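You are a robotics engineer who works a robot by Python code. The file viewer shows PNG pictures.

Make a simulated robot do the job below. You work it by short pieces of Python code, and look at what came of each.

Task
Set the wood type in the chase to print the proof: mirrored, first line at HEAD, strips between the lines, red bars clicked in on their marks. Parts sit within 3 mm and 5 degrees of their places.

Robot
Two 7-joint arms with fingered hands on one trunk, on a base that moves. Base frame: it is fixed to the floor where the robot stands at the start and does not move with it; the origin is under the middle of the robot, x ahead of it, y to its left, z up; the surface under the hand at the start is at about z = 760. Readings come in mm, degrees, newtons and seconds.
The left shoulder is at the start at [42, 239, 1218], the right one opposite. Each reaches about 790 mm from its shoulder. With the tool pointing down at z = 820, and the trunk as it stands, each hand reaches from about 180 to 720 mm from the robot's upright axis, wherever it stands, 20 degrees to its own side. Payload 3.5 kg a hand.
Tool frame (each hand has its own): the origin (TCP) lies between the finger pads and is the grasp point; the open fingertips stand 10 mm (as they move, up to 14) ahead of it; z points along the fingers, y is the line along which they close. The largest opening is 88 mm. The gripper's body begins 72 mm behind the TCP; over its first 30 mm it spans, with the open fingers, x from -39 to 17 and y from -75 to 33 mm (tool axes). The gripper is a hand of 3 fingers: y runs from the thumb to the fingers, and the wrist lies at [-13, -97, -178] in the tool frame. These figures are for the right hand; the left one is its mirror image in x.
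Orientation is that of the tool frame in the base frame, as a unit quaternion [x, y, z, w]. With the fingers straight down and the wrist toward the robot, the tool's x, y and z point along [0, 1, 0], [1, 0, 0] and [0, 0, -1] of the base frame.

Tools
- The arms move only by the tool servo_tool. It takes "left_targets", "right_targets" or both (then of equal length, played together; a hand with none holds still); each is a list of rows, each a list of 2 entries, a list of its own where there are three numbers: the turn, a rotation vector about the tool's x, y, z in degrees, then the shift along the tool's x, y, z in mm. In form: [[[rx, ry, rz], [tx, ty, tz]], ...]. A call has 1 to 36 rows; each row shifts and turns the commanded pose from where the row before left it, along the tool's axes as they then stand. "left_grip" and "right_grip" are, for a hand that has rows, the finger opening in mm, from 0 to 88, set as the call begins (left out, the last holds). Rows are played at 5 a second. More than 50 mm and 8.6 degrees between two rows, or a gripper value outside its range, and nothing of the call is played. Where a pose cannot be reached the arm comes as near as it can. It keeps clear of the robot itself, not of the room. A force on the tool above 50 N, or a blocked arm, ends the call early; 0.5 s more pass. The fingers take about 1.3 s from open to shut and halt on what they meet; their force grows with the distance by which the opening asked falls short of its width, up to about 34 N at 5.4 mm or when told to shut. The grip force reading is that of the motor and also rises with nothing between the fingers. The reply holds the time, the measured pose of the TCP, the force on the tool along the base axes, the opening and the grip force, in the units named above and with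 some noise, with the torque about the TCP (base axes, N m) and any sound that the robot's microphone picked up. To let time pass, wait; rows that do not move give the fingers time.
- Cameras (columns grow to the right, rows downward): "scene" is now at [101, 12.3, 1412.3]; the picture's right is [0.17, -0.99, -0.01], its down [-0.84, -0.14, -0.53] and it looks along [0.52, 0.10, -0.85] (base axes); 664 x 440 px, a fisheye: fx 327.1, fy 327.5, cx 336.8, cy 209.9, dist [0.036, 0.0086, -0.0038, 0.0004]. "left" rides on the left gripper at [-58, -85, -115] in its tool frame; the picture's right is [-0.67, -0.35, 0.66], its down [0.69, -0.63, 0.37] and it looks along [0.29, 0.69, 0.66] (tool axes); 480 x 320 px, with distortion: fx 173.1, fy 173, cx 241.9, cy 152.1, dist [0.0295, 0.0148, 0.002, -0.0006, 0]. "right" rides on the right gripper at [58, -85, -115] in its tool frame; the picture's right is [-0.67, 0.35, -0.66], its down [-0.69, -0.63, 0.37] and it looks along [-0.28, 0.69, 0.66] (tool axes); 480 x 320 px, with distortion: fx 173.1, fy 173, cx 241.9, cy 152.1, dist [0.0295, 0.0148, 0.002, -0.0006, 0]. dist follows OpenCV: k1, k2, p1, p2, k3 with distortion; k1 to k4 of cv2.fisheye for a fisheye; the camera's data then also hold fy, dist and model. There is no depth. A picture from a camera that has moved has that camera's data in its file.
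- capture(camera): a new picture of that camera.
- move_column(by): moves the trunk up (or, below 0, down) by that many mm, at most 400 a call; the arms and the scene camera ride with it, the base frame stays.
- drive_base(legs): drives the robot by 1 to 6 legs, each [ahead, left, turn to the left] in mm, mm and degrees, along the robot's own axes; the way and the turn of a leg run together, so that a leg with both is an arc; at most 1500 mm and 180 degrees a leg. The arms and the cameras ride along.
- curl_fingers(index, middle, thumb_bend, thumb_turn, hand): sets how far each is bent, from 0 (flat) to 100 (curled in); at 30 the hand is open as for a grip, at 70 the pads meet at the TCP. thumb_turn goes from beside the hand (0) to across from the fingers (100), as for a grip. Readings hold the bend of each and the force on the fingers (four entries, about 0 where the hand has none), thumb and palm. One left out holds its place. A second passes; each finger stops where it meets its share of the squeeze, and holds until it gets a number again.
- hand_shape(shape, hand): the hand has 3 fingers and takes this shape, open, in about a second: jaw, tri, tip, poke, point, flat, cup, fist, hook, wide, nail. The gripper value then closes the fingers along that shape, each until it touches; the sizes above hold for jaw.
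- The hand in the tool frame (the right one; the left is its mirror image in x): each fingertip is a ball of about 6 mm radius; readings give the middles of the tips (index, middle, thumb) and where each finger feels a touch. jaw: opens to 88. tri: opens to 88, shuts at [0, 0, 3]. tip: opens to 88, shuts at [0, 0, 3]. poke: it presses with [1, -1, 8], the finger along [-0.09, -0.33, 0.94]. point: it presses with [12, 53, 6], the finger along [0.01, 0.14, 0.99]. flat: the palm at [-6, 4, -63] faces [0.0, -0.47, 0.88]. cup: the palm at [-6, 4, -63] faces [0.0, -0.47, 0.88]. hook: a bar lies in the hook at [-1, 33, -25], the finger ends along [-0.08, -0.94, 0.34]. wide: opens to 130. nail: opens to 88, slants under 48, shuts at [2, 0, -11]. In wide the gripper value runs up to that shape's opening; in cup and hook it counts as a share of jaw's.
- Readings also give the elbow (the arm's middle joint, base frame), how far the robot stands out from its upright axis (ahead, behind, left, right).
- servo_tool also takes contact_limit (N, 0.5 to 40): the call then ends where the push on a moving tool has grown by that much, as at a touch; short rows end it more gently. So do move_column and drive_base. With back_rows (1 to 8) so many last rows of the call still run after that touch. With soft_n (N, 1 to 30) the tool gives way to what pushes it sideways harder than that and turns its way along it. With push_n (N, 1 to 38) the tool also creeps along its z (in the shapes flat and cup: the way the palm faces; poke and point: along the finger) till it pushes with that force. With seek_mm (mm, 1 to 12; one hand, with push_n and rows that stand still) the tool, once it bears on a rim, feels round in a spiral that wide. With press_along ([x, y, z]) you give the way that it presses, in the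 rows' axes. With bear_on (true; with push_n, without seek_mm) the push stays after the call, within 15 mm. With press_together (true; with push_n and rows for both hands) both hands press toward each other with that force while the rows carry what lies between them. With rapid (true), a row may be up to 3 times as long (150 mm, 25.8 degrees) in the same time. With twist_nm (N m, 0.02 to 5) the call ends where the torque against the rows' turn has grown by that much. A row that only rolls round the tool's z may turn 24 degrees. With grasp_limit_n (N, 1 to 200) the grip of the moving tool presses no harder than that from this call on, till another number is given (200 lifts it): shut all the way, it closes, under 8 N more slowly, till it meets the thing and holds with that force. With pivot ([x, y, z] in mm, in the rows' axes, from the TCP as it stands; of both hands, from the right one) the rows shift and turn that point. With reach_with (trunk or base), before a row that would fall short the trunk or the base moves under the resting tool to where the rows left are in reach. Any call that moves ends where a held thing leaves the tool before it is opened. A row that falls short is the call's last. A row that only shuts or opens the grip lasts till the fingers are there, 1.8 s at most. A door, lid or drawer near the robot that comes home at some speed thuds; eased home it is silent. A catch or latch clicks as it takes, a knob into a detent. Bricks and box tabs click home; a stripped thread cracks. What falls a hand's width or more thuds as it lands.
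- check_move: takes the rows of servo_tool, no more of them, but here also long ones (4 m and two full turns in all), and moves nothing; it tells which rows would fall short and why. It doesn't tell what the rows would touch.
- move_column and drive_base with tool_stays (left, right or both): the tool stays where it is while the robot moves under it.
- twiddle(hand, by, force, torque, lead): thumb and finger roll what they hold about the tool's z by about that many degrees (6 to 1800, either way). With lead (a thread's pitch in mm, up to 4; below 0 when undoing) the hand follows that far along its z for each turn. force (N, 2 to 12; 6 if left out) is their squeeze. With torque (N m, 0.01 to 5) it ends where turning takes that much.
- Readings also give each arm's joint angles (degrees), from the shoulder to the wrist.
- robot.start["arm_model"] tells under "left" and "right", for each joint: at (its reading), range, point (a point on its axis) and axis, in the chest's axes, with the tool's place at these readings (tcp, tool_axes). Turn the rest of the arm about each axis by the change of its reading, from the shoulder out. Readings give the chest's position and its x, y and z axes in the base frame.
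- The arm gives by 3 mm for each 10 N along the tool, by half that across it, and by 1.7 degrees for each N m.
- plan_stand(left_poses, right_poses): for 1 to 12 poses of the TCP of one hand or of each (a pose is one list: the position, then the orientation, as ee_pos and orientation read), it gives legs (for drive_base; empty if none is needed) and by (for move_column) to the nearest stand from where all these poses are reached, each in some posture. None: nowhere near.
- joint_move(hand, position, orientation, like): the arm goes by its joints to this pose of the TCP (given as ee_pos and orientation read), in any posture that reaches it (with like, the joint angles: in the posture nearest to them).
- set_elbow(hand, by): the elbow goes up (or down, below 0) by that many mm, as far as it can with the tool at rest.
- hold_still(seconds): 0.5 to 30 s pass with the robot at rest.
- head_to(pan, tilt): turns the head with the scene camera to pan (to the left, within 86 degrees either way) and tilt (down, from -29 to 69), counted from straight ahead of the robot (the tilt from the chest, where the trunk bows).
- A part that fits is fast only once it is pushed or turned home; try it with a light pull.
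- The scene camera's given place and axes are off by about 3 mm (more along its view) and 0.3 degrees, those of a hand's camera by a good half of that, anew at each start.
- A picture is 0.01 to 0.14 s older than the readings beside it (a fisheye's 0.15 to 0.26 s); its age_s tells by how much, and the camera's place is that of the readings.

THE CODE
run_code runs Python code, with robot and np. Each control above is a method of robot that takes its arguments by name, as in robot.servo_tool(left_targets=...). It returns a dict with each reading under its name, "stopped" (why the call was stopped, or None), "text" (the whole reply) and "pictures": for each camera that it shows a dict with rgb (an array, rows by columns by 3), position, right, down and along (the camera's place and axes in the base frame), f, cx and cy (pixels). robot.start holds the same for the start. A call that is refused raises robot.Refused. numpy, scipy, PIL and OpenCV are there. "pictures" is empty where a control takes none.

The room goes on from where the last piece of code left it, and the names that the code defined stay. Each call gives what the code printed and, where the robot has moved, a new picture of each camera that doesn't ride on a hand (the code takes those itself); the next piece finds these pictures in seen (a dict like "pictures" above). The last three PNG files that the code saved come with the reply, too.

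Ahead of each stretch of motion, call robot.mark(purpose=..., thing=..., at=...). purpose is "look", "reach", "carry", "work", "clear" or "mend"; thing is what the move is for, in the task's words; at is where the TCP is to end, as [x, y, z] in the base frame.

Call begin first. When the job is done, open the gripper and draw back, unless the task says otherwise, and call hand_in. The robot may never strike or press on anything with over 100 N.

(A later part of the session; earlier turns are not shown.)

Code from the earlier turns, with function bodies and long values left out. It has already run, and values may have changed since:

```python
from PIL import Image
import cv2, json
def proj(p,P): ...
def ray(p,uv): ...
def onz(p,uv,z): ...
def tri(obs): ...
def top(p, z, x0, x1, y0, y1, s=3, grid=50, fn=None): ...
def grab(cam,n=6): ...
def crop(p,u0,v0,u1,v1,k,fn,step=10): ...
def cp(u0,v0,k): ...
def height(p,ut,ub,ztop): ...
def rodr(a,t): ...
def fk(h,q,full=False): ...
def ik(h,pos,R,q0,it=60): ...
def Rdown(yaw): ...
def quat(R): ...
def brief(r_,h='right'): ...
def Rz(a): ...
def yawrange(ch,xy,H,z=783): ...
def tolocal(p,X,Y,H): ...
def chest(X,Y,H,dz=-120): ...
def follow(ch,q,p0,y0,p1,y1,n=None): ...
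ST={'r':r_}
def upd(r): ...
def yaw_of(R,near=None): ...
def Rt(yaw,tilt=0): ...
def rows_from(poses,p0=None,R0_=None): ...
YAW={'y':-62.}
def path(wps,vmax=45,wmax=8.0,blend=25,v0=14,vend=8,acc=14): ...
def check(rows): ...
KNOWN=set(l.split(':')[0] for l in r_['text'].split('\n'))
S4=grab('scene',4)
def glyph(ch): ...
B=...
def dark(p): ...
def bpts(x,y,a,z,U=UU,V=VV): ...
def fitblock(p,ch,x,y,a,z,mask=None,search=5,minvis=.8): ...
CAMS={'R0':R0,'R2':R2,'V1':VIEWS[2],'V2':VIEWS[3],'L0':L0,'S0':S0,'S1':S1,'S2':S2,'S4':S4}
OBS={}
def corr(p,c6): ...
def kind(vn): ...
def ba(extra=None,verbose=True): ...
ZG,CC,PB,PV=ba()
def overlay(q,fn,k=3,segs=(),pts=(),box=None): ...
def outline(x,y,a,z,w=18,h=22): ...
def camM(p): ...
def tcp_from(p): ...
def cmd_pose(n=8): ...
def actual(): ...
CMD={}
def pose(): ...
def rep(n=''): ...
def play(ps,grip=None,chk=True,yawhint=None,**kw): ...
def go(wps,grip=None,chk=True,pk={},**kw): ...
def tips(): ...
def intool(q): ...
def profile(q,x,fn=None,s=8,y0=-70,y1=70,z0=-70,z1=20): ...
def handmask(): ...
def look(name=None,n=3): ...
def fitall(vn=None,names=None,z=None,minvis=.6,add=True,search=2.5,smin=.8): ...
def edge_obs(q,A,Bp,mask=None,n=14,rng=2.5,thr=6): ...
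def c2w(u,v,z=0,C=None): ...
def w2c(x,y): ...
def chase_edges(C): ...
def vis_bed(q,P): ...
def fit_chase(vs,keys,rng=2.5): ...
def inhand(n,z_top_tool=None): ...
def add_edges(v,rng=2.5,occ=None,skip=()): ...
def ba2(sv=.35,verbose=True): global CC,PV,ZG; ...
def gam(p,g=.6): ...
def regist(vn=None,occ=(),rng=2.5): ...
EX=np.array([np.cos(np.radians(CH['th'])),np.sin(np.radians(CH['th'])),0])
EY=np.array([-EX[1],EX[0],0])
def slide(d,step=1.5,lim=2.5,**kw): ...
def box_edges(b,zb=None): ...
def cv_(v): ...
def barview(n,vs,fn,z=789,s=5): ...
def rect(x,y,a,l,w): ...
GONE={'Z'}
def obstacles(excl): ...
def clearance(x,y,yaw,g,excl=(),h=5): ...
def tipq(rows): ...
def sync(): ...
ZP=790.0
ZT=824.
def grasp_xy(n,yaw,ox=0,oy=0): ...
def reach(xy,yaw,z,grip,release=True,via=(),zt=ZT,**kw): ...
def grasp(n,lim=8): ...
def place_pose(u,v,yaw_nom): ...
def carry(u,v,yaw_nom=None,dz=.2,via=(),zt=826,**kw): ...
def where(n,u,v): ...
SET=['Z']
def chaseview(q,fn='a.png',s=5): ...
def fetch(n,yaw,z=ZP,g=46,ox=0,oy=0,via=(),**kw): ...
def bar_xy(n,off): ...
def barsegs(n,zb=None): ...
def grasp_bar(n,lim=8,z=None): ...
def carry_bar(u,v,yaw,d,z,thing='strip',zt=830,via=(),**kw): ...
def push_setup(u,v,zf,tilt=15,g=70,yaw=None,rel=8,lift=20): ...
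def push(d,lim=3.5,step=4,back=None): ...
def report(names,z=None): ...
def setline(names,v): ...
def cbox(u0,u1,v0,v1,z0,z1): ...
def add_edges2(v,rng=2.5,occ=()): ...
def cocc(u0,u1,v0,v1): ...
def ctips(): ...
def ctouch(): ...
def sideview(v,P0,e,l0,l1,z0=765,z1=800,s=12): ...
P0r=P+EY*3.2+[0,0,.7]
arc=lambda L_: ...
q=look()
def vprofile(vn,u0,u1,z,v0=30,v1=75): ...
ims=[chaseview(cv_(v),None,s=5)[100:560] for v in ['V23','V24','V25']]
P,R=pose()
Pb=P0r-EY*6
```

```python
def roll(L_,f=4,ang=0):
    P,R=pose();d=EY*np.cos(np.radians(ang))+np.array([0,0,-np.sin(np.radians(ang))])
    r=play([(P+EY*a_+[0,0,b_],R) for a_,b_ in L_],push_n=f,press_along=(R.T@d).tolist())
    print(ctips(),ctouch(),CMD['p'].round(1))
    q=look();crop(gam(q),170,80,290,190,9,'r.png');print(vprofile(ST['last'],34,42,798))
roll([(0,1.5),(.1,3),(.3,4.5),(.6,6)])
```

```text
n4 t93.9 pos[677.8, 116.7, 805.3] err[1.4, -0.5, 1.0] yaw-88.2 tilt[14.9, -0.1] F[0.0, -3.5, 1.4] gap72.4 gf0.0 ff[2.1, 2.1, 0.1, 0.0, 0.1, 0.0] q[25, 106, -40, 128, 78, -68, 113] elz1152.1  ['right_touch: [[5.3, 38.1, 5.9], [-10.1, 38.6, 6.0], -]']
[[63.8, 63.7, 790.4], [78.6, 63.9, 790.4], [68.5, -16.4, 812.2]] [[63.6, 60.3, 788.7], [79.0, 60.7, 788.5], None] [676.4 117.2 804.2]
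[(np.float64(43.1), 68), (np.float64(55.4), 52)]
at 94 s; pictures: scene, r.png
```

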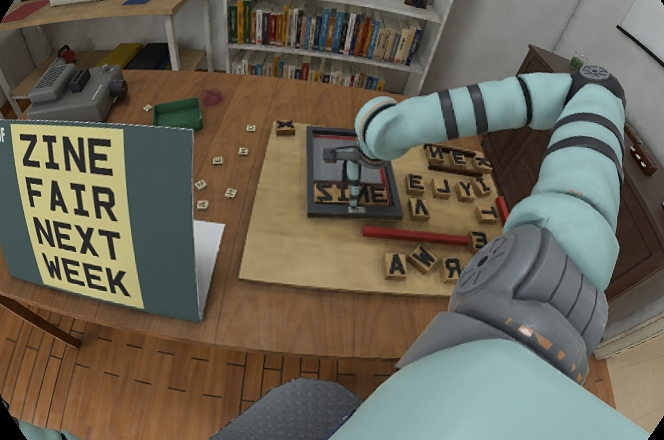

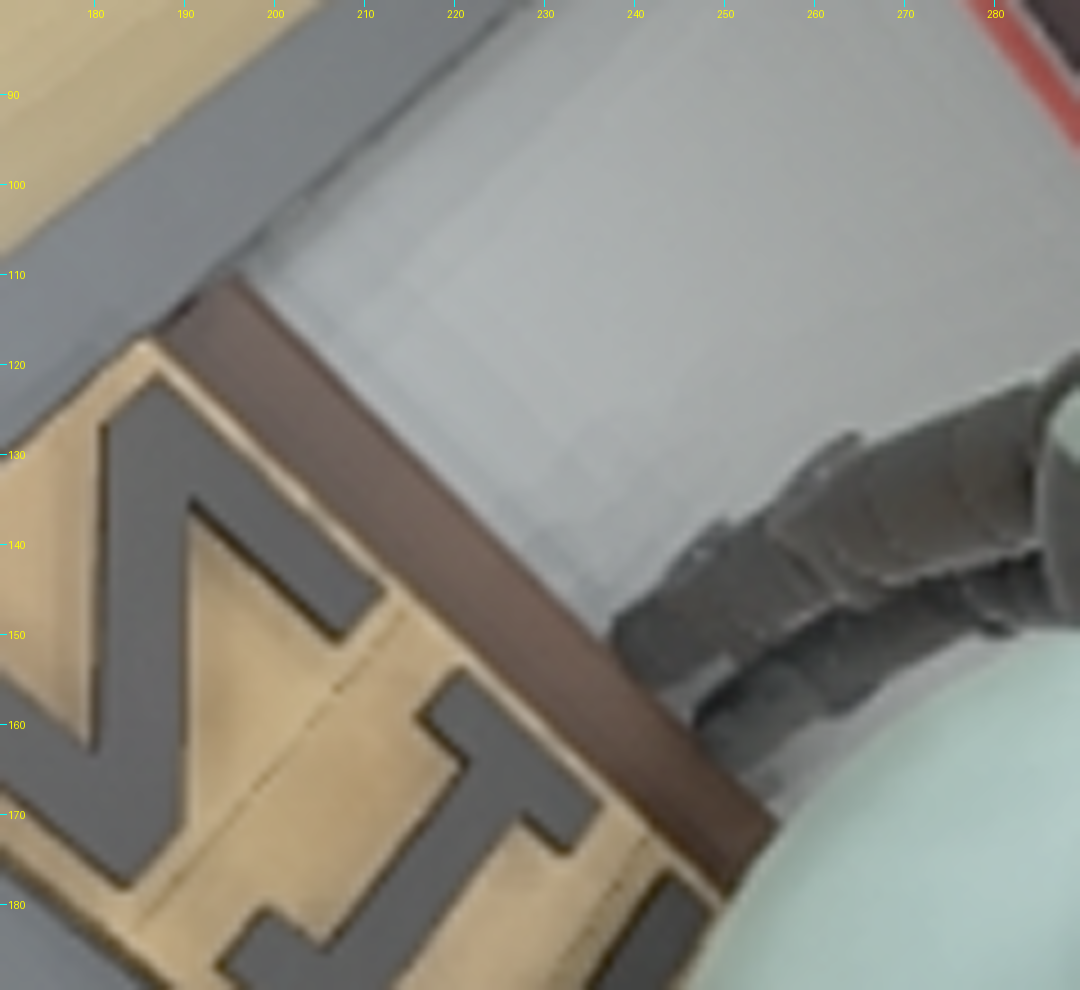

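```python
roll([(.3,1.4),(.8,2.8),(1.4,4),(2.1,5.1),(2.9,6)],f=4,ang=10)
```

```text
n5 t95.2 pos[676.8, 118.2, 811.9] err[0.2, -1.4, 1.5] yaw-88.2 tilt[14.7, 0.0] F[-0.1, -3.2, 2.0] gap71.3 gf0.1 ff[2.3, 1.5, 0.0, 0.0, 0.0, 0.1] q[25, 108, -39, 129, 79, -68, 113] elz1159.4  ['right_touch: [[4.9, 37.8, 7.2], [-9.6, 37.9, 6.9], -]']
[[63.6, 60.2, 796.9], [77.8, 60.6, 796.7], [68.2, -18.9, 818.4]] [[63.7, 57.2, 793.7], [78.2, 57.4, 794.0], None] [676.6 119.6 810.4]
[(np.float64(44.2), 82), (np.float64(57.7), 57)]
at 95 s; pictures: scene, r.png
```

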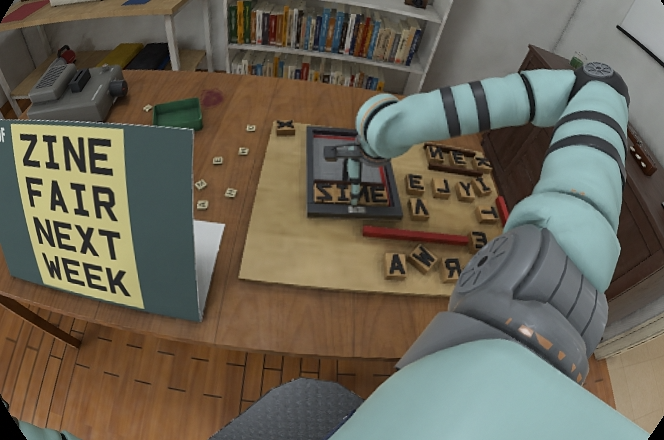

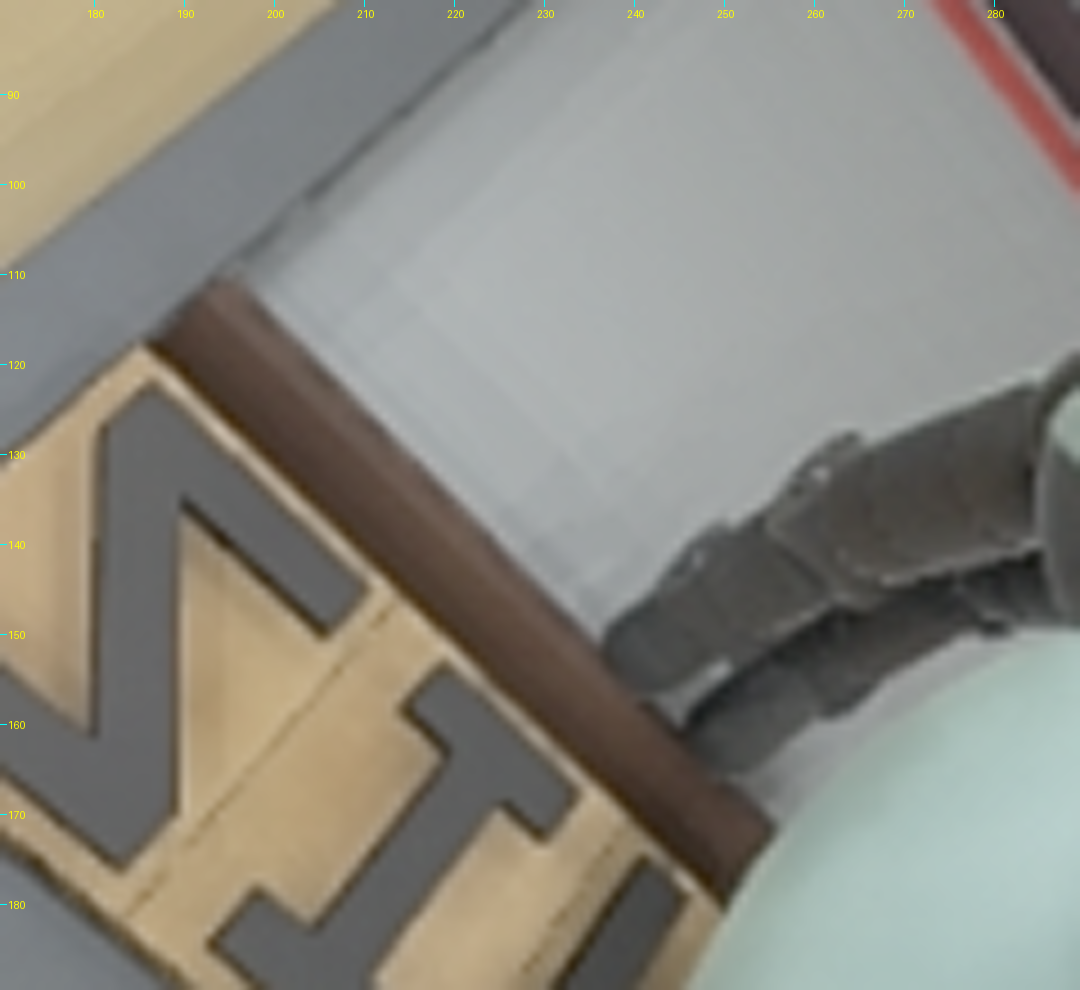

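```python
roll([(1,.9),(2.3,1.7),(3.8,2.3),(5.3,2.6),(6.6,2.6)],f=4,ang=35)
```

```text
n5 t96.8 pos[676.1, 125.5, 815.9] err[-0.2, 0.4, 2.3] yaw-88.1 tilt[14.8, -0.1] F[-0.2, -1.3, 2.9] gap71.3 gf0.1 ff[2.8, 1.2, 0.0, 0.1, 0.0, 0.1] q[25, 108, -39, 131, 79, -68, 114] elz1166.1  ['right_touch: [[5.1, 40.1, 8.5], [-11.1, 41.2, 9.1], -]']
[[63.7, 54.6, 800.0], [77.9, 55.1, 799.9], [68.2, -24.4, 821.6]] [[63.6, 53.6, 795.0], [79.8, 54.5, 794.2], None] [676.3 125.1 813.6]
[(np.float64(44.2), 75), (np.float64(47.7), 24), (np.float64(52.8), 52)]
at 97 s; pictures: scene, r.png
```

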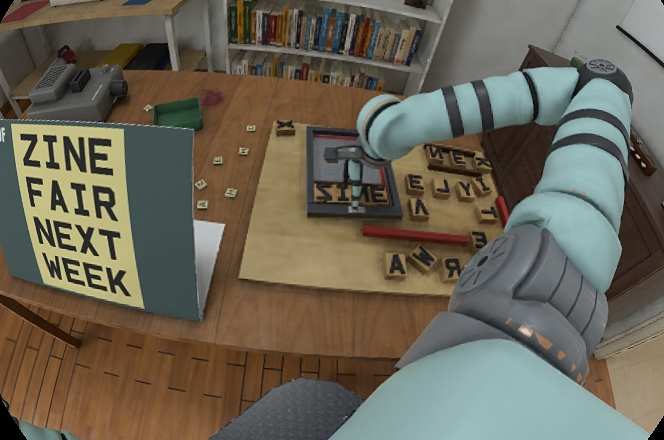

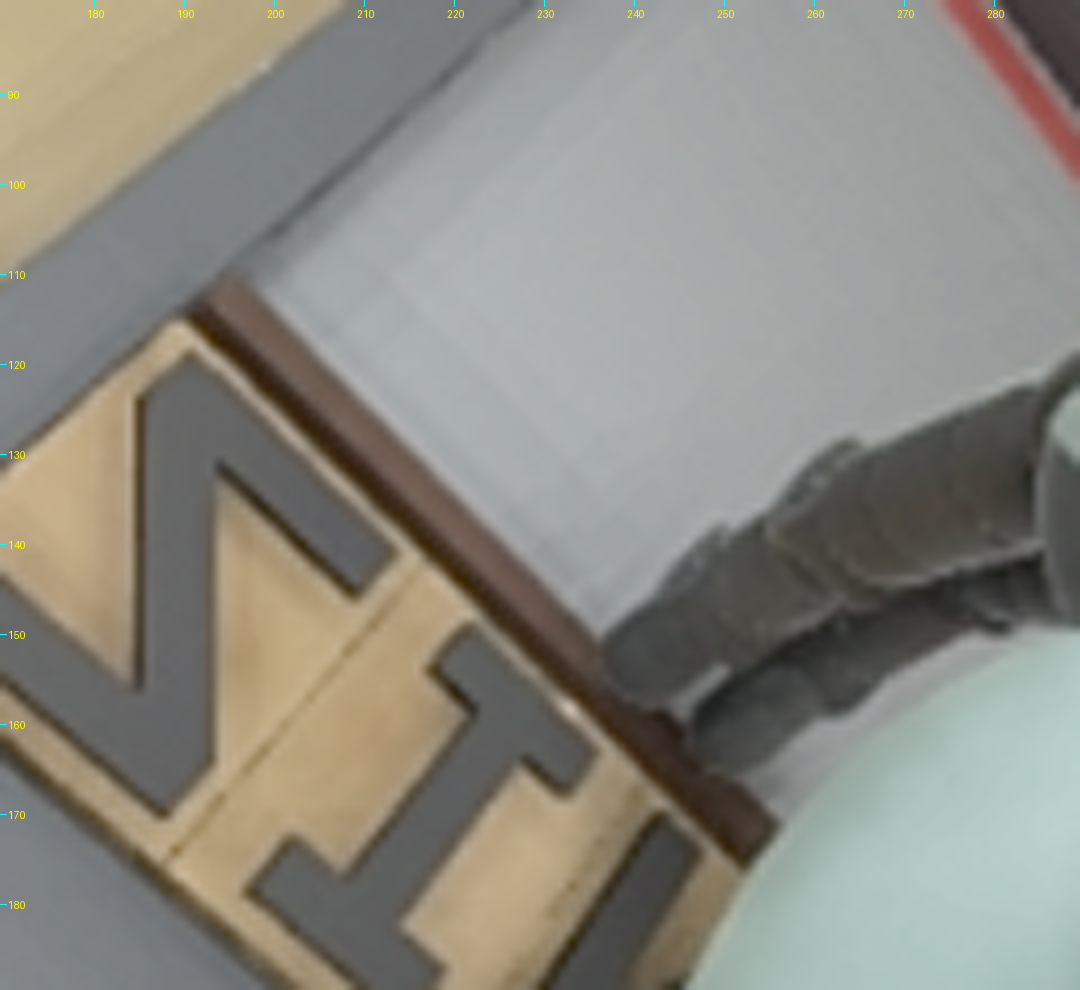

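```python
roll([(1.2,-.1),(2.4,-.3),(3.5,-.6),(4.2,-.8)],f=4,ang=40)
```

```text
n4 t98.0 pos[676.8, 128.0, 813.4] err[0.5, -1.2, -0.2] yaw-88.2 tilt[14.7, -0.1] F[0.1, -1.4, 2.7] gap72.0 gf0.1 ff[1.3, 2.1, 0.0, 0.0, 0.0, 0.0] q[25, 108, -39, 131, 79, -68, 115] elz1166.1  ['right_touch: [[5.0, 39.9, 8.5], [-8.7, 40.5, 7.6], -]']
[[63.8, 52.7, 799.8], [77.9, 51.9, 799.1], [68.1, -28.5, 821.6]] [[63.6, 49.3, 795.1], [77.3, 50.1, 795.8], None] [676.3 129.2 813.6]
[(np.float64(43.3), 58), (np.float64(48.8), 55)]
at 98 s; pictures: scene, r.png
```

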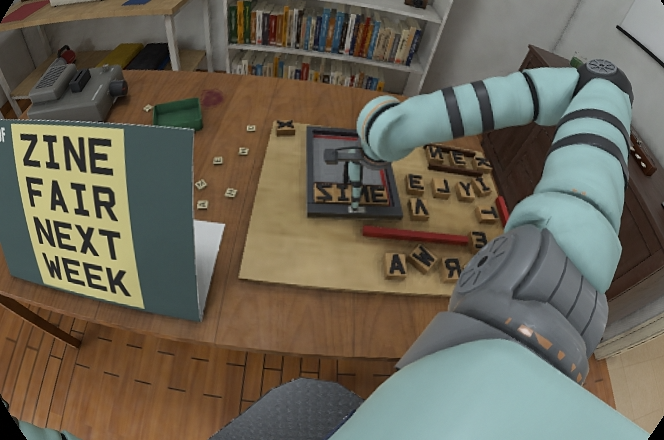

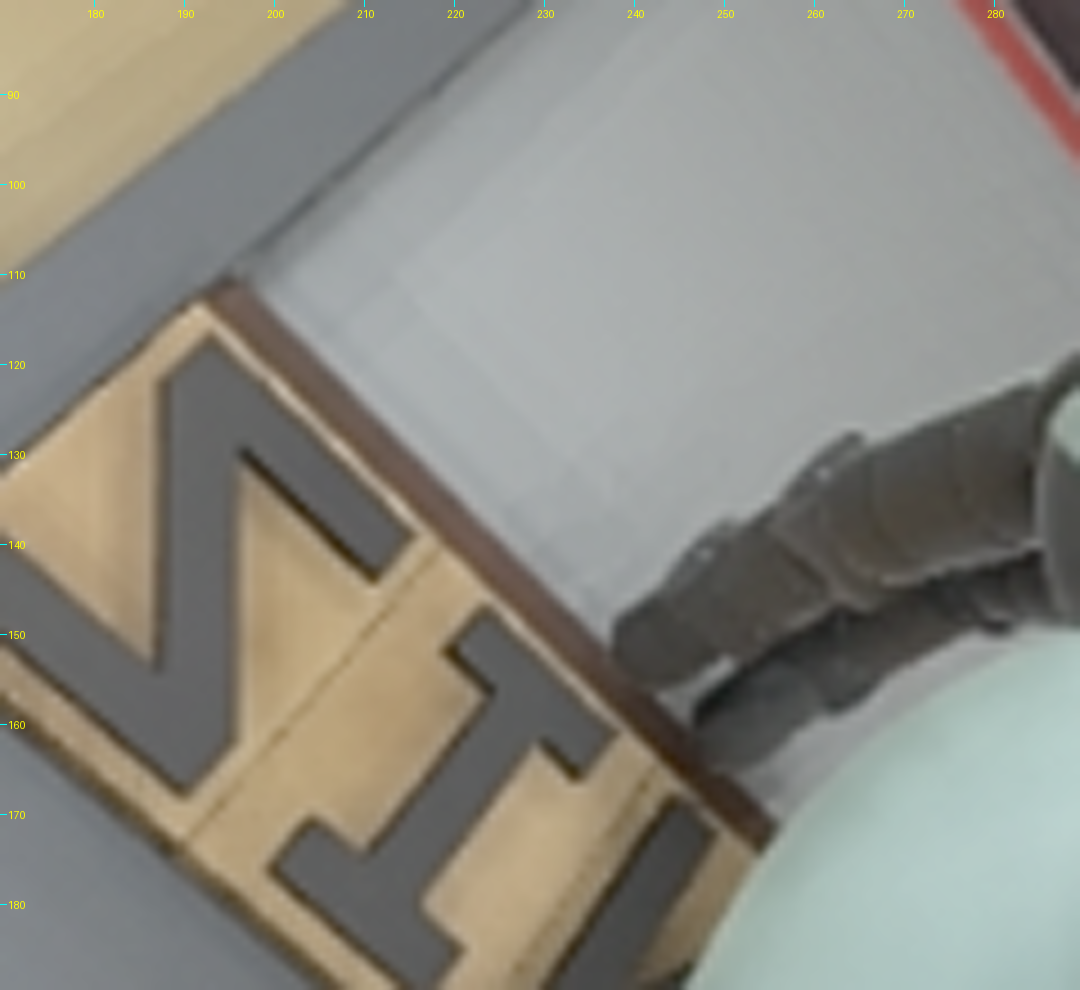

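```python
robot.mark(purpose='clear',thing='strip',at=list(CMD['p']+[0,0,16]))
P,R=pose();play([(P+[0,0,3],R),(P+[0,0,9],R),(P+[0,0,16],R)])
q=look();print(vprofile(ST['last'],34,42,798),vprofile(ST['last'],8,20,798),vprofile(ST['last'],8,20,795.3));chaseview(q);report(SET)
for n in PB: 
    if n not in GONE: B[n][:2]=PB[n].round(1).tolist()
print({n:B[n] for n in B if n not in GONE})
for ox in (-6,-3,0,3,6): print(ox,clearance(*grasp_xy('F',24.7,ox,0),24.7,44,['F'],h=4))
```

```text
n3 t99.1 pos[676.4, 129.0, 828.9] err[0.0, -0.2, -0.7] yaw-88.2 tilt[15.0, -0.2] F[-0.2, -0.6, 0.4] gap71.6 gf0.0 ff[0.0, 0.0, 0.0, 0.1, 0.1, 0.0] q[26, 112, -38, 132, 82, -67, 114] elz1179.8  
[(np.float64(43.8), 61), (np.float64(49.6), 54)] [(np.float64(33.8), 23), (np.float64(42.3), 60), (np.float64(44.0), 65), (np.float64(49.6), 59)] [(np.float64(35.1), 23), (np.float64(43.6), 59), (np.float64(45.4), 64), (np.float64(51.1), 58)]
 Z[18.3 21.6]a0.0 I1[54.4 21.6]a-0.1 N1[90.4 21.8]a-1.1
{'X': [816.2, -80.7, np.float64(10.7)], 'A': [600.0, 267.4, np.float64(-92.5)], 'W': [544.4, 250.9, np.float64(-45.1)], 'R': [488.7, 273.4, np.float64(-91.1)], 'F': [429.7, 272.8, np.float64(-155.3)], 'P': [349.6, 281.9, np.float64(-95.8)], 'E4': [408.4, 209.9, np.float64(-92.8)], 'T': [362.1, 135.7, np.float64(181.1)], 'I2': [348.3, 52.6, np.float64(108.0)], 'E1': [525.9, 67.0, np.float64(85.9)], 'N2': [451.9, -37.0, np.float64(87.4)], 'E3': [390.2, -28.1, np.float64(88.4)], 'K': [320.0, -22.9, 0.5], 'V': [529.6, 135.2, np.float64(89.1)], 'L': [463.3, 70.5, np.float64(-93.1)], 'Y': [400.9, 74.5, np.float64(-92.5)]}
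-6 {'f': (-1.6, 'R'), 't': (16.0, 'E4')}
-3 {'f': (-0.3, 'R'), 't': (18.7, 'E4')}
0 {'f': (1.0, 'R'), 't': (21.4, 'E4')}
3 {'f': (2.3, 'R'), 't': (24.0, 'E4')}
6 {'f': (3.7, 'R'), 't': (26.7, 'E4')}
at 99 s; pictures: scene, a.png
```

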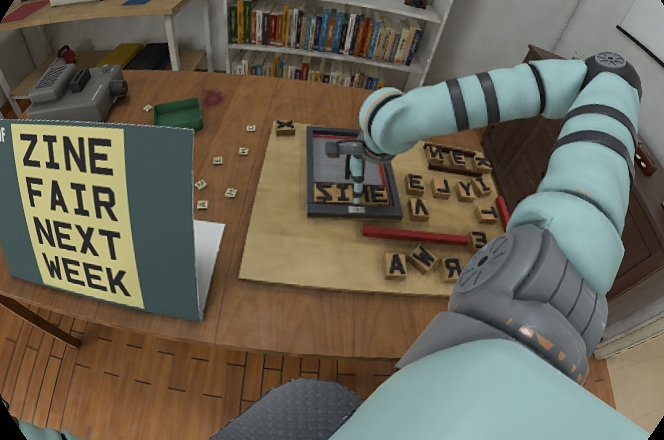

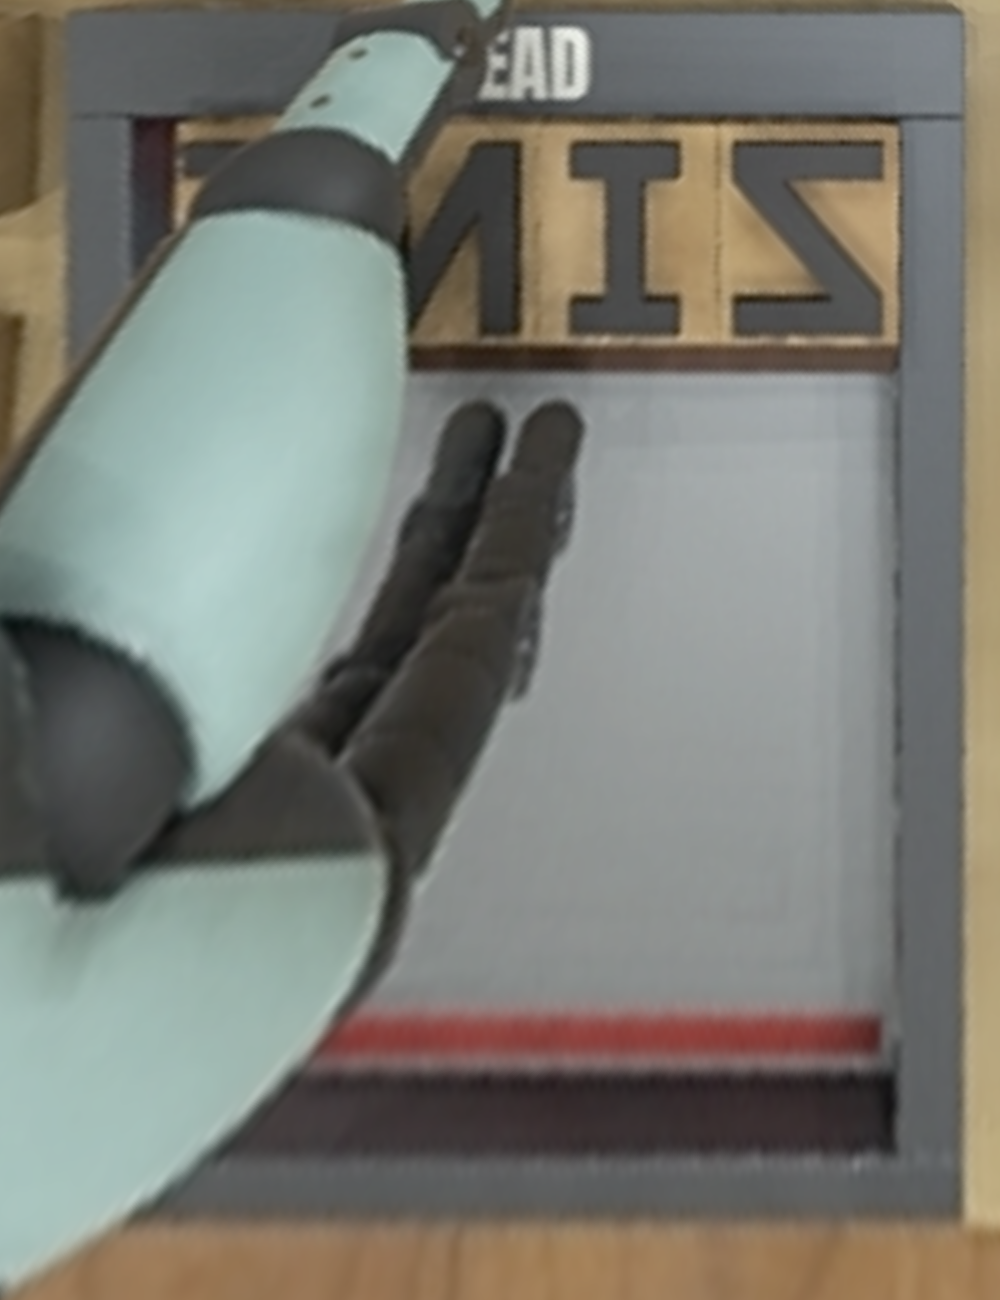

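```python
def approach(n,yaw,g,ox=0,oy=0,z=810,release=True,via=()):
    xy=grasp_xy(n,yaw,ox,oy);robot.mark(purpose='reach',thing='wood type '+n[0],at=[xy[0],xy[1],ZP])
    reach(xy,yaw,z,g,release=release,via=via,zt=max(ZT,CMD['p'][2]+3))
    q=look();f=fitall(minvis=.4,smin=.7);P,R=ST['act']
    d=R.T@(np.array([f[n]['x'],f[n]['y'],P[2]])-P);print('block in tool frame',d.round(1),'wanted',-ox,-oy)
    overlay(q,'r.png',k=3,segs=[outline(*B[m],ZG-1) for m in B if m not in GONE],pts=tips())
    return R@(d+[ox,oy,0])
def down(z,dxy=(0,0),lim=3.5):
    P,R=pose();y=yaw_of(R,YAW['y'])
    return go([(P[0]+dxy[0],P[1]+dxy[1],P[2]-5,y),(P[0]+dxy[0],P[1]+dxy[1],z,y)],pk=dict(vmax=5,v0=5,vend=3,acc=1,blend=2),contact_limit=lim)
d=approach('F',24.7,45,ox=5,oy=-.3,release=False)
```

```text
n20 t101.4 pos[676.4, 129.7, 827.7] err[0.0, 0.3, -0.2] yaw-88.1 tilt[15.1, 0.1] F[0.4, 0.2, -0.2] gap39.6 gf2.4 ff[0.0, 0.0, 0.0, 0.0, 0.0, 0.0] q[20, 113, -32, 132, 83, -66, 114] elz1181.8 STOP:stopped in row 1 (right hand): the arm was blocked; the commanded pose ['the left upper arm leant on something, up to 147 N', 'hardest press of base, trunk or arm so far: 146 N', 'stops so far: 1']
V31 Z(-2.0,-1.2,+0.8|0.91,1.0) X(-0.3,+0.7,+1.1|0.88,1.7) N1(-4.9,-1.3,-0.9|0.81,1.2) I1(-3.8,-1.1,-0.5|0.89,1.1) E1(+0.4,+1.5,+1.1|0.91,1.8) V(+0.1,+0.8,+0.6|0.88,1.4) L(+1.9,+1.5,+0.2|0.89,1.9)
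Traceback (most recent call last):
  File "code63", line 12, in <module>
    d=approach('F',24.7,45,ox=5,oy=-.3,release=False)
  File "code63", line 6, in approach
    d=R.T@(np.array([f[n]['x'],f[n]['y'],P[2]])-P);print('block in tool frame',d.round(1),'wanted',-ox,-oy)
                     ~^^^
KeyError: 'F'
at 101 s; hardest press of base, trunk or arm so far: 146 N; pictures: scene
```

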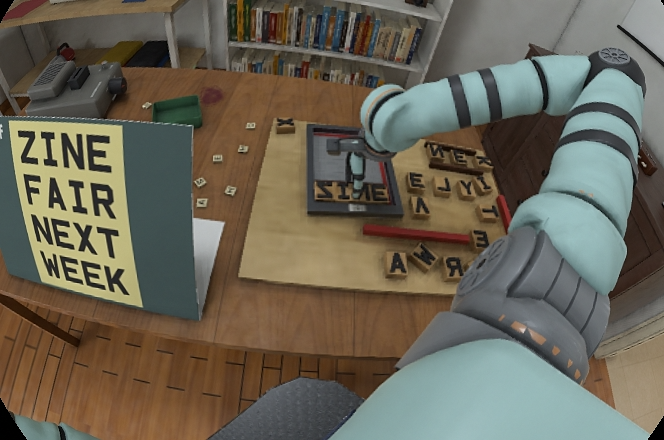

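```python
print(ST['r']['text'])
Lq=grab('left',2);Image.fromarray(Lq['rgb']).resize((1440,960),Image.LANCZOS).save('l.png')
s_=grab('scene',2);Image.fromarray(s_['rgb']).resize((1328,880),Image.LANCZOS).save('a.png');print(s_['position'],S4['position'])
```

```text
time: 101.4
left_ee_pos: [1218.5, 539.0, 846.4]
left_orientation: [0.929, 0.364, -0.018, -0.058]
left_ft_force: [-0.3, 0.1, -0.3]
left_torque: [-0.02, -0.04, 0.03]
left_finger_gap: 88.0
left_grasp_force: 0.0
left_shape: jaw
left_bend: [30.0, 30.0, 30.0, 97.0]
left_finger forces: [0.0, 0.1, 0.0, 0.1, 0.0, 0.0]
left_fingertips: [[-5.2, 48.1, 2.7], [9.3, 49.7, 2.5], [-0.1, -49.9, 0.8]]
left_joint angles: [38.9, -15.9, 30.1, 134.7, 57.9, -165.2, 44.6]
left_elbow: [987.7, 622.7, 818.5]
right_ee_pos: [676.2, 128.6, 827.4]
right_orientation: [0.991, 0.016, -0.001, -0.131]
right_ft_force: [0.4, 0.2, -0.2]
right_torque: [-0.03, 0.0, 0.01]
right_finger_gap: 39.6
right_grasp_force: 2.4
right_shape: jaw
right_bend: [52.0, 51.0, 54.0, 100.0]
right_finger forces: [0.0, 0.0, 0.0, 0.0, 0.0, 0.0]
right_fingertips: [[5.1, 26.1, 3.3], [-9.6, 27.3, 3.1], [-0.1, -26.0, 3.0]]
right_joint angles: [20.1, 112.8, -32.4, 132.2, 82.6, -65.8, 113.5]
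right_elbow: [426.2, 237.8, 1181.8]
right joints allow a turn about the tool's z of: [40.0, -30.0]
the left upper arm leant on something, up to 147 N
trunk travel left (down, up): [-168.0, 287.0]
robot x, y, heading: [726.9, 682.1, -47.3]
stands out: [506.0, 265.0, 333.0, 599.0]
chest position: [753.3, 654.2, 1087.4]
chest axes: [[0.6614, -0.7177, -0.2177], [0.7356, 0.6775, 0.0013], [0.1466, -0.161, 0.976]]
head pan, tilt: [-45.1, 44.1]
hardest press of base, trunk or arm so far: 146 N
stops so far: 1
stopped in row 1 (right hand): the arm was blocked; the commanded pose is now the measured one
[ 793.   523.5 1280.4] [ 790.7  526.3 1287. ]
at 101 s; hardest press of base, trunk or arm so far: 146 N; pictures: l.png, a.png
```

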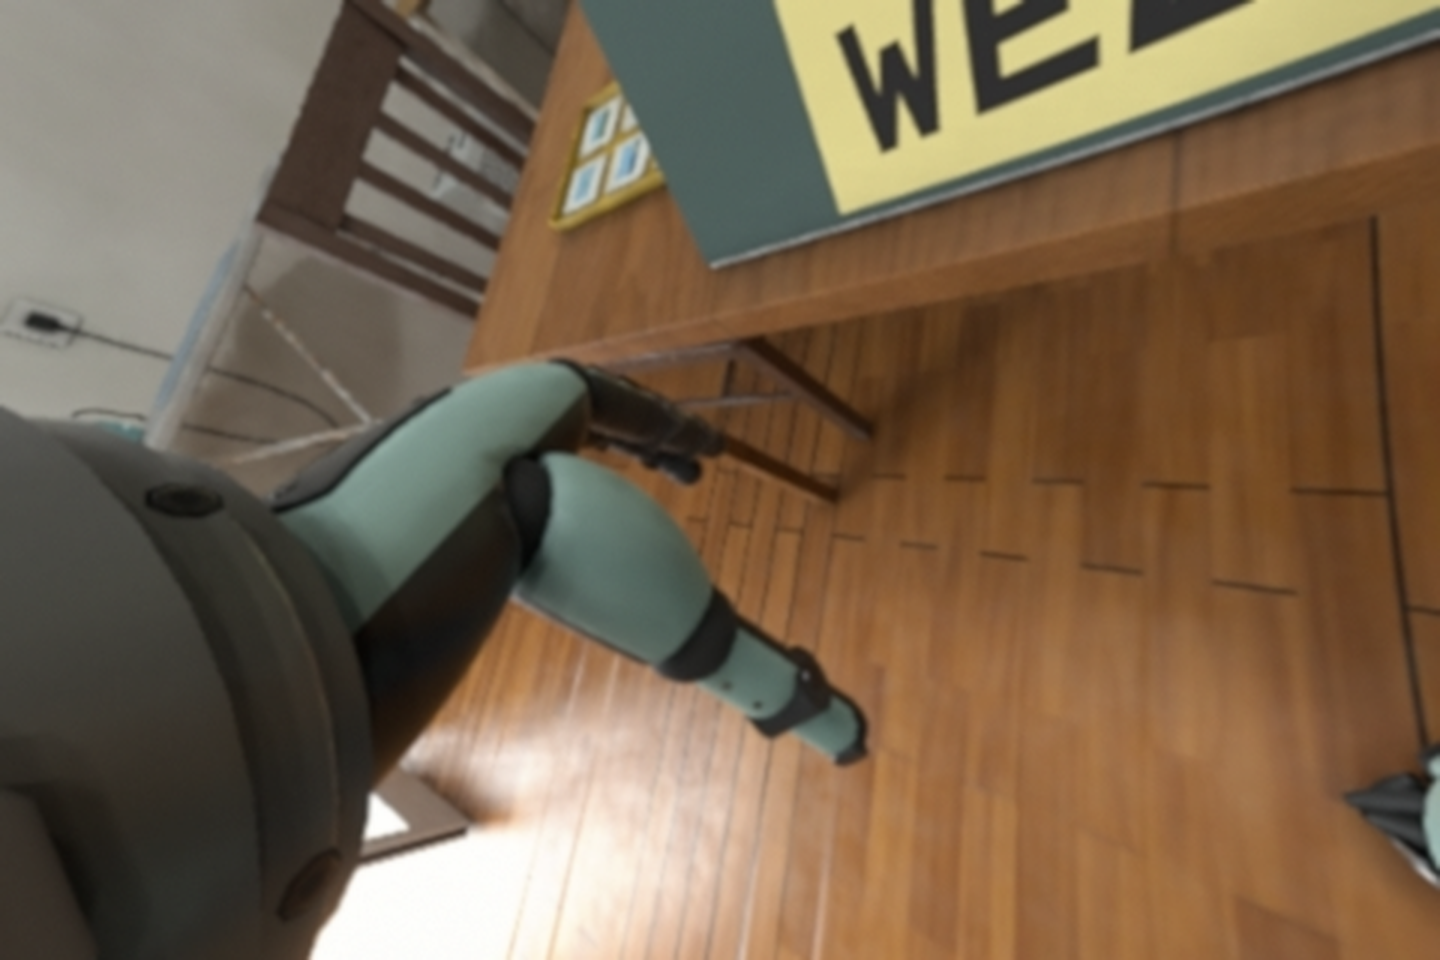

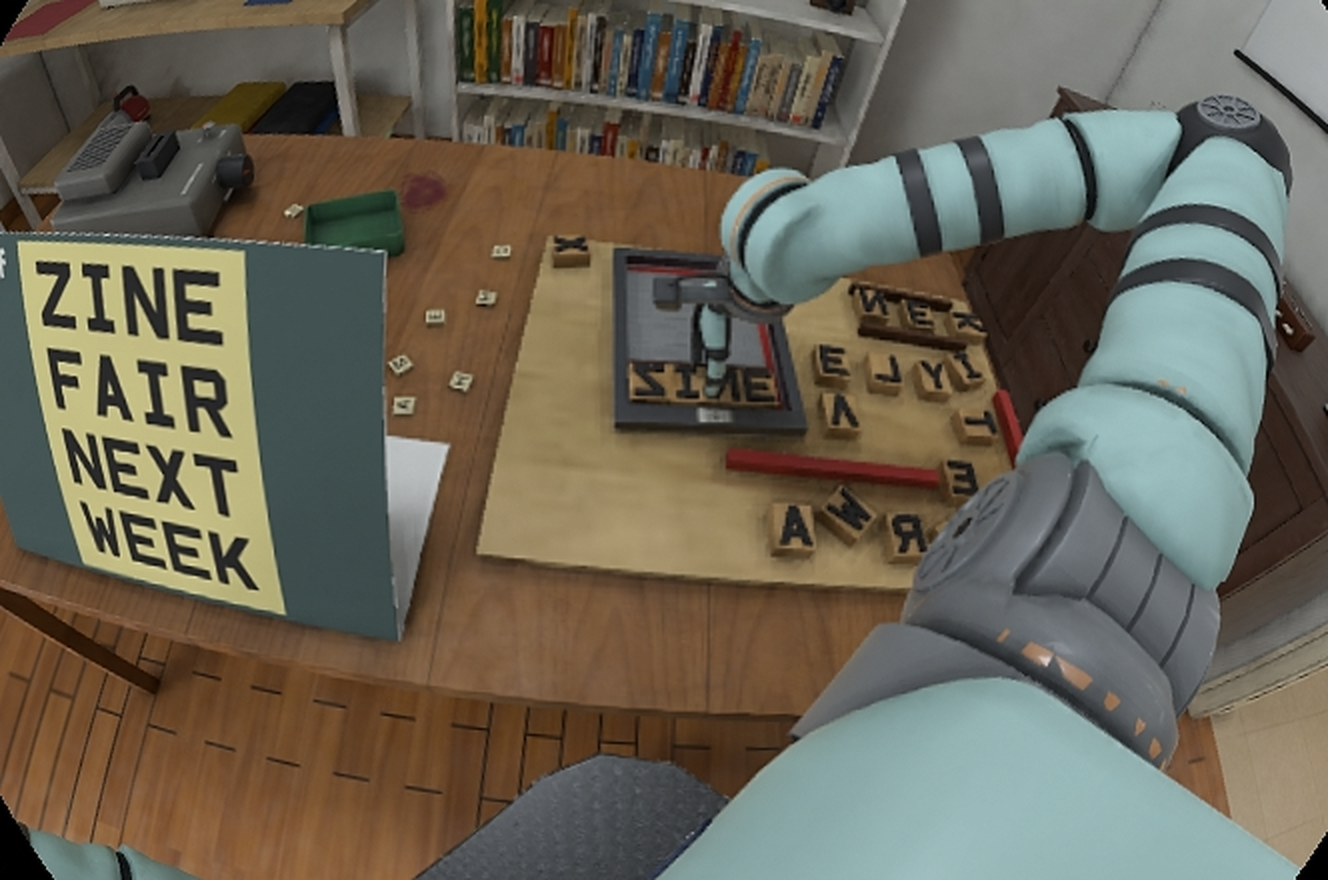

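```python
r_=ST['r'];cpos=np.array(r_['chest position']);cax=np.array(r_['chest axes']).T
base=np.array([726.9,682.1,0])
def lshow(q):
    p_,R_,P,A=fk('left',q,True);W=lambda x:(Rz(47.3)@(cpos+cax@x-base)).round()
    print(np.round(q),'elbow',W(P[3]),'wrist',W(P[5]),'tcp',W(p_),'world',(cpos+cax@p_).round(),'z',(Rz(47.3)@cax@R_[:,2]).round(2));return cpos+cax@p_,cax@R_
q0=np.array(r_['left_joint angles']);q1=np.array([25,22,-5,105,45,-105,45.])
for t in np.linspace(0,1,6): PL,RL=lshow(q0*(1-t)+q1*t)
```

```text
[  39.  -16.   30.  135.   58. -165.   45.] elbow [218. 150. 824.] wrist [ 362.  277. 1039.] tcp [437. 266. 851.] world [1219.  541.  851.] z [-0.12  0.01 -0.99]
[  36.   -8.   23.  129.   55. -153.   45.] elbow [217. 187. 814.] wrist [ 387.  270. 1030.] tcp [467. 258. 844.] world [1234.  514.  844.] z [-0.09  0.01 -1.  ]
[  33.   -1.   16.  123.   53. -141.   45.] elbow [212. 226. 807.] wrist [ 410.  263. 1012.] tcp [491. 252. 826.] world [1245.  492.  826.] z [-0.08  0.03 -1.  ]
[  31.    7.    9.  117.   50. -129.   45.] elbow [204. 264. 804.] wrist [428. 257. 984.] tcp [507. 249. 797.] world [1254.  478.  797.] z [-0.09  0.05 -0.99]
[  28.   14.    2.  111.   48. -117.   45.] elbow [193. 302. 806.] wrist [440. 257. 946.] tcp [516. 254. 758.] world [1263.  475.  758.] z [-0.11  0.07 -0.99]
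[  25.   22.   -5.  105.   45. -105.   45.] elbow [181. 339. 812.] wrist [444. 265. 901.] tcp [514. 269. 711.] world [1273.  487.  711.] z [-0.14  0.11 -0.98]
at 101 s; hardest press of base, trunk or arm so far: 146 N; pictures: none, as the robot has not moved
```

```python
q1=np.array([28,18,14,120,55,-130,45.])
for t in np.linspace(0,1,5): PL,RL=lshow(q0*(1-t)+q1*t)
```

```text
[  39.  -16.   30.  135.   58. -165.   45.] elbow [218. 150. 824.] wrist [ 362.  277. 1039.] tcp [437. 266. 851.] world [1219.  541.  851.] z [-0.12  0.01 -0.99]
[  36.   -7.   26.  131.   57. -156.   45.] elbow [218. 193. 813.] wrist [ 376.  286. 1034.] tcp [457. 283. 849.] world [1245.  538.  849.] z [-0.09  0.04 -1.  ]
[  33.    1.   22.  127.   56. -148.   45.] elbow [214. 238. 807.] wrist [ 389.  296. 1027.] tcp [474. 300. 843.] world [1269.  537.  843.] z [-0.07  0.08 -0.99]
[  31.   10.   18.  124.   56. -139.   45.] elbow [206. 282. 807.] wrist [ 400.  306. 1017.] tcp [487. 318. 834.] world [1291.  540.  834.] z [-0.06  0.12 -0.99]
[  28.   18.   14.  120.   55. -130.   45.] elbow [195. 326. 813.] wrist [ 410.  318. 1003.] tcp [497. 339. 821.] world [1313.  547.  821.] z [-0.06  0.16 -0.99]
at 101 s; hardest press of base, trunk or arm so far: 146 N; pictures: none, as the robot has not moved
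```

```python
robot.mark(purpose='mend',thing='idle left arm, clear of the body',at=PL.round().tolist())
r_=upd(robot.joint_move(hand='left',position=PL.tolist(),orientation=quat(RL),like=q1.tolist()))
print(r_['text'])
```

```text
time: 103.4
left_ee_pos: [1313.0, 546.2, 821.4]
left_orientation: [0.92, 0.383, 0.064, -0.056]
left_ft_force: [0.5, -0.1, 0.7]
left_torque: [-0.03, 0.02, -0.02]
left_finger_gap: 88.0
left_grasp_force: 0.1
left_shape: jaw
left_bend: [30.0, 30.0, 30.0, 97.0]
left_finger forces: [0.0, 0.1, 0.1, 0.0, 0.0, 0.1]
left_fingertips: [[-5.2, 48.1, 2.7], [9.3, 49.7, 2.5], [-0.1, -49.9, 0.8]]
left_joint angles: [28.4, 16.9, 15.3, 120.6, 55.5, -131.5, 44.4]
left_elbow: [1097.6, 756.0, 813.7]
right_ee_pos: [676.0, 128.6, 827.7]
right_orientation: [0.991, 0.016, -0.001, -0.131]
right_ft_force: [-0.1, -0.1, -0.4]
right_torque: [-0.01, 0.03, 0.0]
right_finger_gap: 43.6
right_grasp_force: 0.0
right_shape: jaw
right_bend: [50.0, 50.0, 51.0, 100.0]
right_finger forces: [0.0, 0.1, 0.1, 0.0, 0.0, 0.0]
right_fingertips: [[5.6, 28.1, 3.2], [-9.6, 27.7, 3.1], [-0.3, -29.1, 3.2]]
right_joint angles: [20.1, 113.0, -32.5, 132.1, 82.6, -65.5, 113.3]
right_elbow: [424.5, 238.9, 1183.9]
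the left upper arm leant on something, up to 42 N
trunk travel left (down, up): [-168.0, 287.0]
robot x, y, heading: [726.9, 682.1, -47.3]
stands out: [562.0, 265.0, 376.0, 598.0]
chest position: [753.7, 654.6, 1087.4]
chest axes: [[0.6613, -0.7177, -0.2179], [0.7355, 0.6775, 0.0007], [0.1471, -0.1607, 0.976]]
head pan, tilt: [-45.1, 44.1]
hardest press of base, trunk or arm so far: 146 N
stops so far: 1
at 103 s; hardest press of base, trunk or arm so far: 146 N; pictures: scene
```

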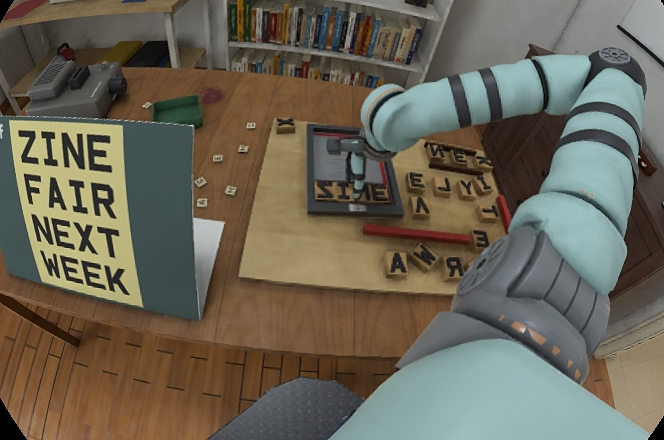

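```python
for k in [k for k in OBS if k[0]=='V31']: del OBS[k]
sync();YAW['y']=yaw_of(CMD['R'],-88)
_fitall=fitall
def fitall(vn=None,names=None,**kw): return _fitall(vn,names or [n for n in B if n not in GONE],**kw)
_rep=rep
def rep(n=''):
    _rep(n);r=ST['r']
    if abs(r['chest position'][2]-ST.get('cz',1087.4))>3: print('TRUNK moved to',r['chest position'],'left elbow',r['left_elbow'],r['left_joint angles']);ST['cz']=r['chest position'][2]
KNOWN|={'hardest press of base, trunk or arm so far','stops so far','left_mean force'}
d=approach('F',24.7,45,ox=5,oy=-.3,release=False)
```

```text
n20 t108.1 pos[424.6, 277.0, 811.5] err[-2.8, -0.2, 1.5] yaw24.5 tilt[0.0, -0.3] F[0.5, 0.2, 0.6] gap44.2 gf0.1 ff[0.0, 0.0, 0.1, 0.0, 0.0, 0.0] q[54, 137, -122, 114, -25, 61, 7] elz1248.4  
V32 F(+0.8,+0.4,-1.0|0.88,1.1) P(+0.5,-0.4,+0.0|0.87,0.6) E4(+0.6,-0.1,-0.3|0.90,0.9) E1(-0.6,+0.1,-0.7|0.82,1.6) V(+0.6,-0.1,+1.6|0.80,1.8)
block in tool frame [-5.9  3.8  0. ] wanted -5 0.3
at 108 s; hardest press of base, trunk or arm so far: 146 N; pictures: scene, r.png
```

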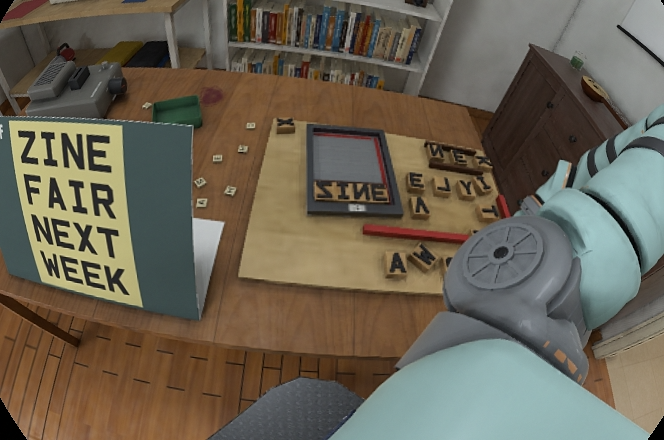

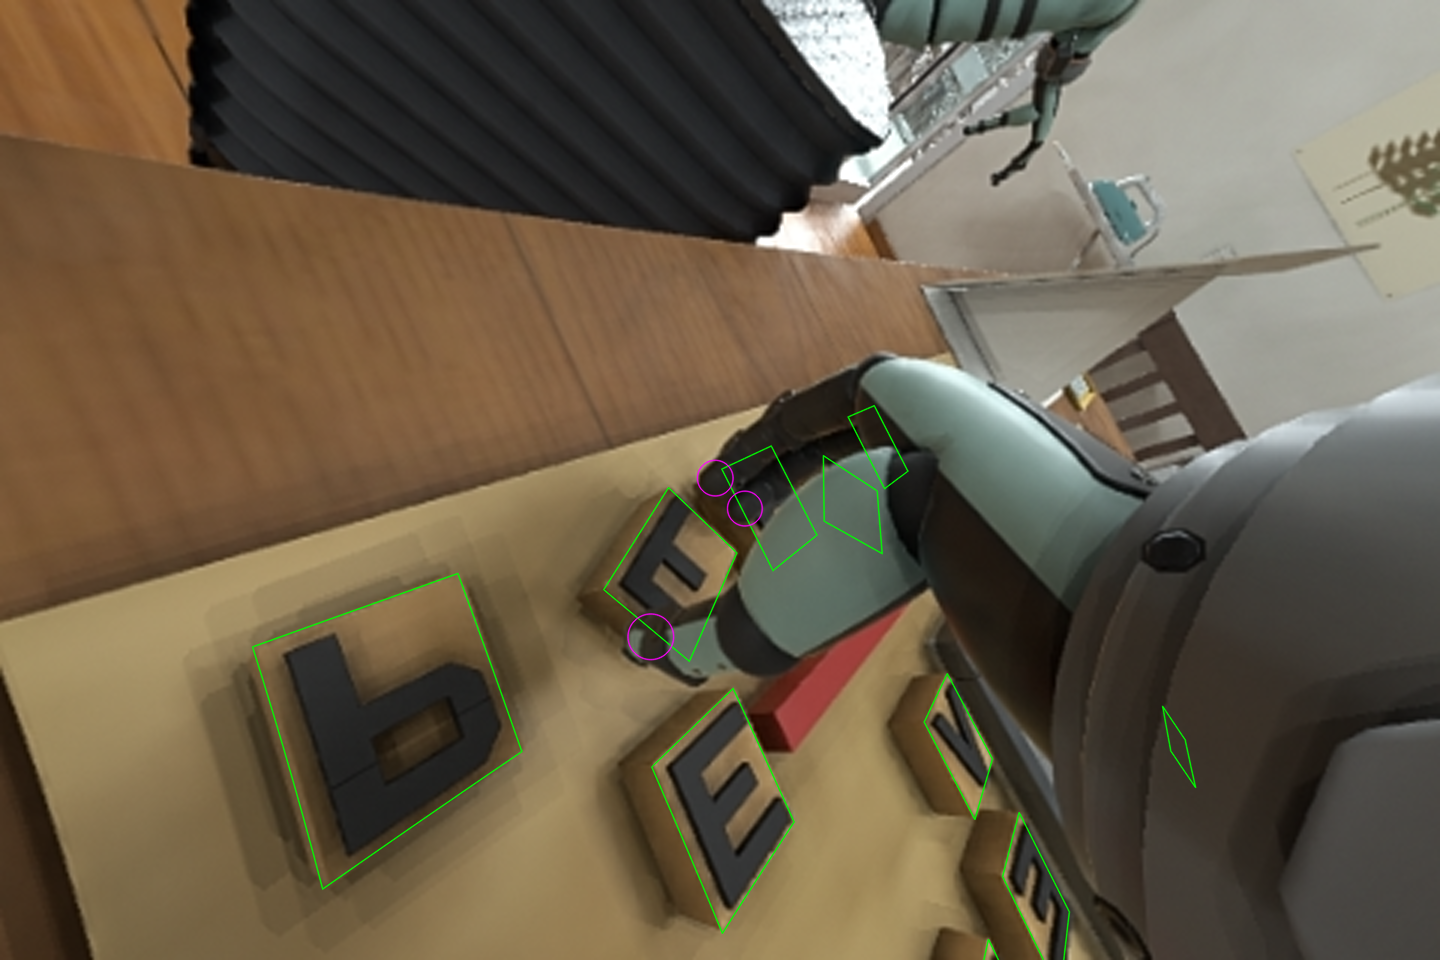

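```python
r_=down(789.3,d[:2]*.9)
assert not r_['stopped']
grasp('F')
```

```text
n5 t109.9 pos[429.4, 277.3, 791.9] err[-1.0, -0.9, 0.8] yaw24.5 tilt[0.0, -0.2] F[-0.9, -0.1, 1.2] gap45.1 gf0.1 ff[0.0, 1.3, 0.0, 0.0, 0.0, 0.1] q[55, 134, -124, 114, -22, 58, 6] elz1232.8 STOP:stopped in row 5 (right hand): the force on the tool changed by as muc ['right_touch: [-, [-11.0, 42.5, -2.4], -]']
Traceback (most recent call last):
  File "code69", line 3, in <module>
    assert not r_['stopped']
           ^^^^^^^^^^^^^^^^^
AssertionError
at 110 s; hardest press of base, trunk or arm so far: 146 N; pictures: scene
```

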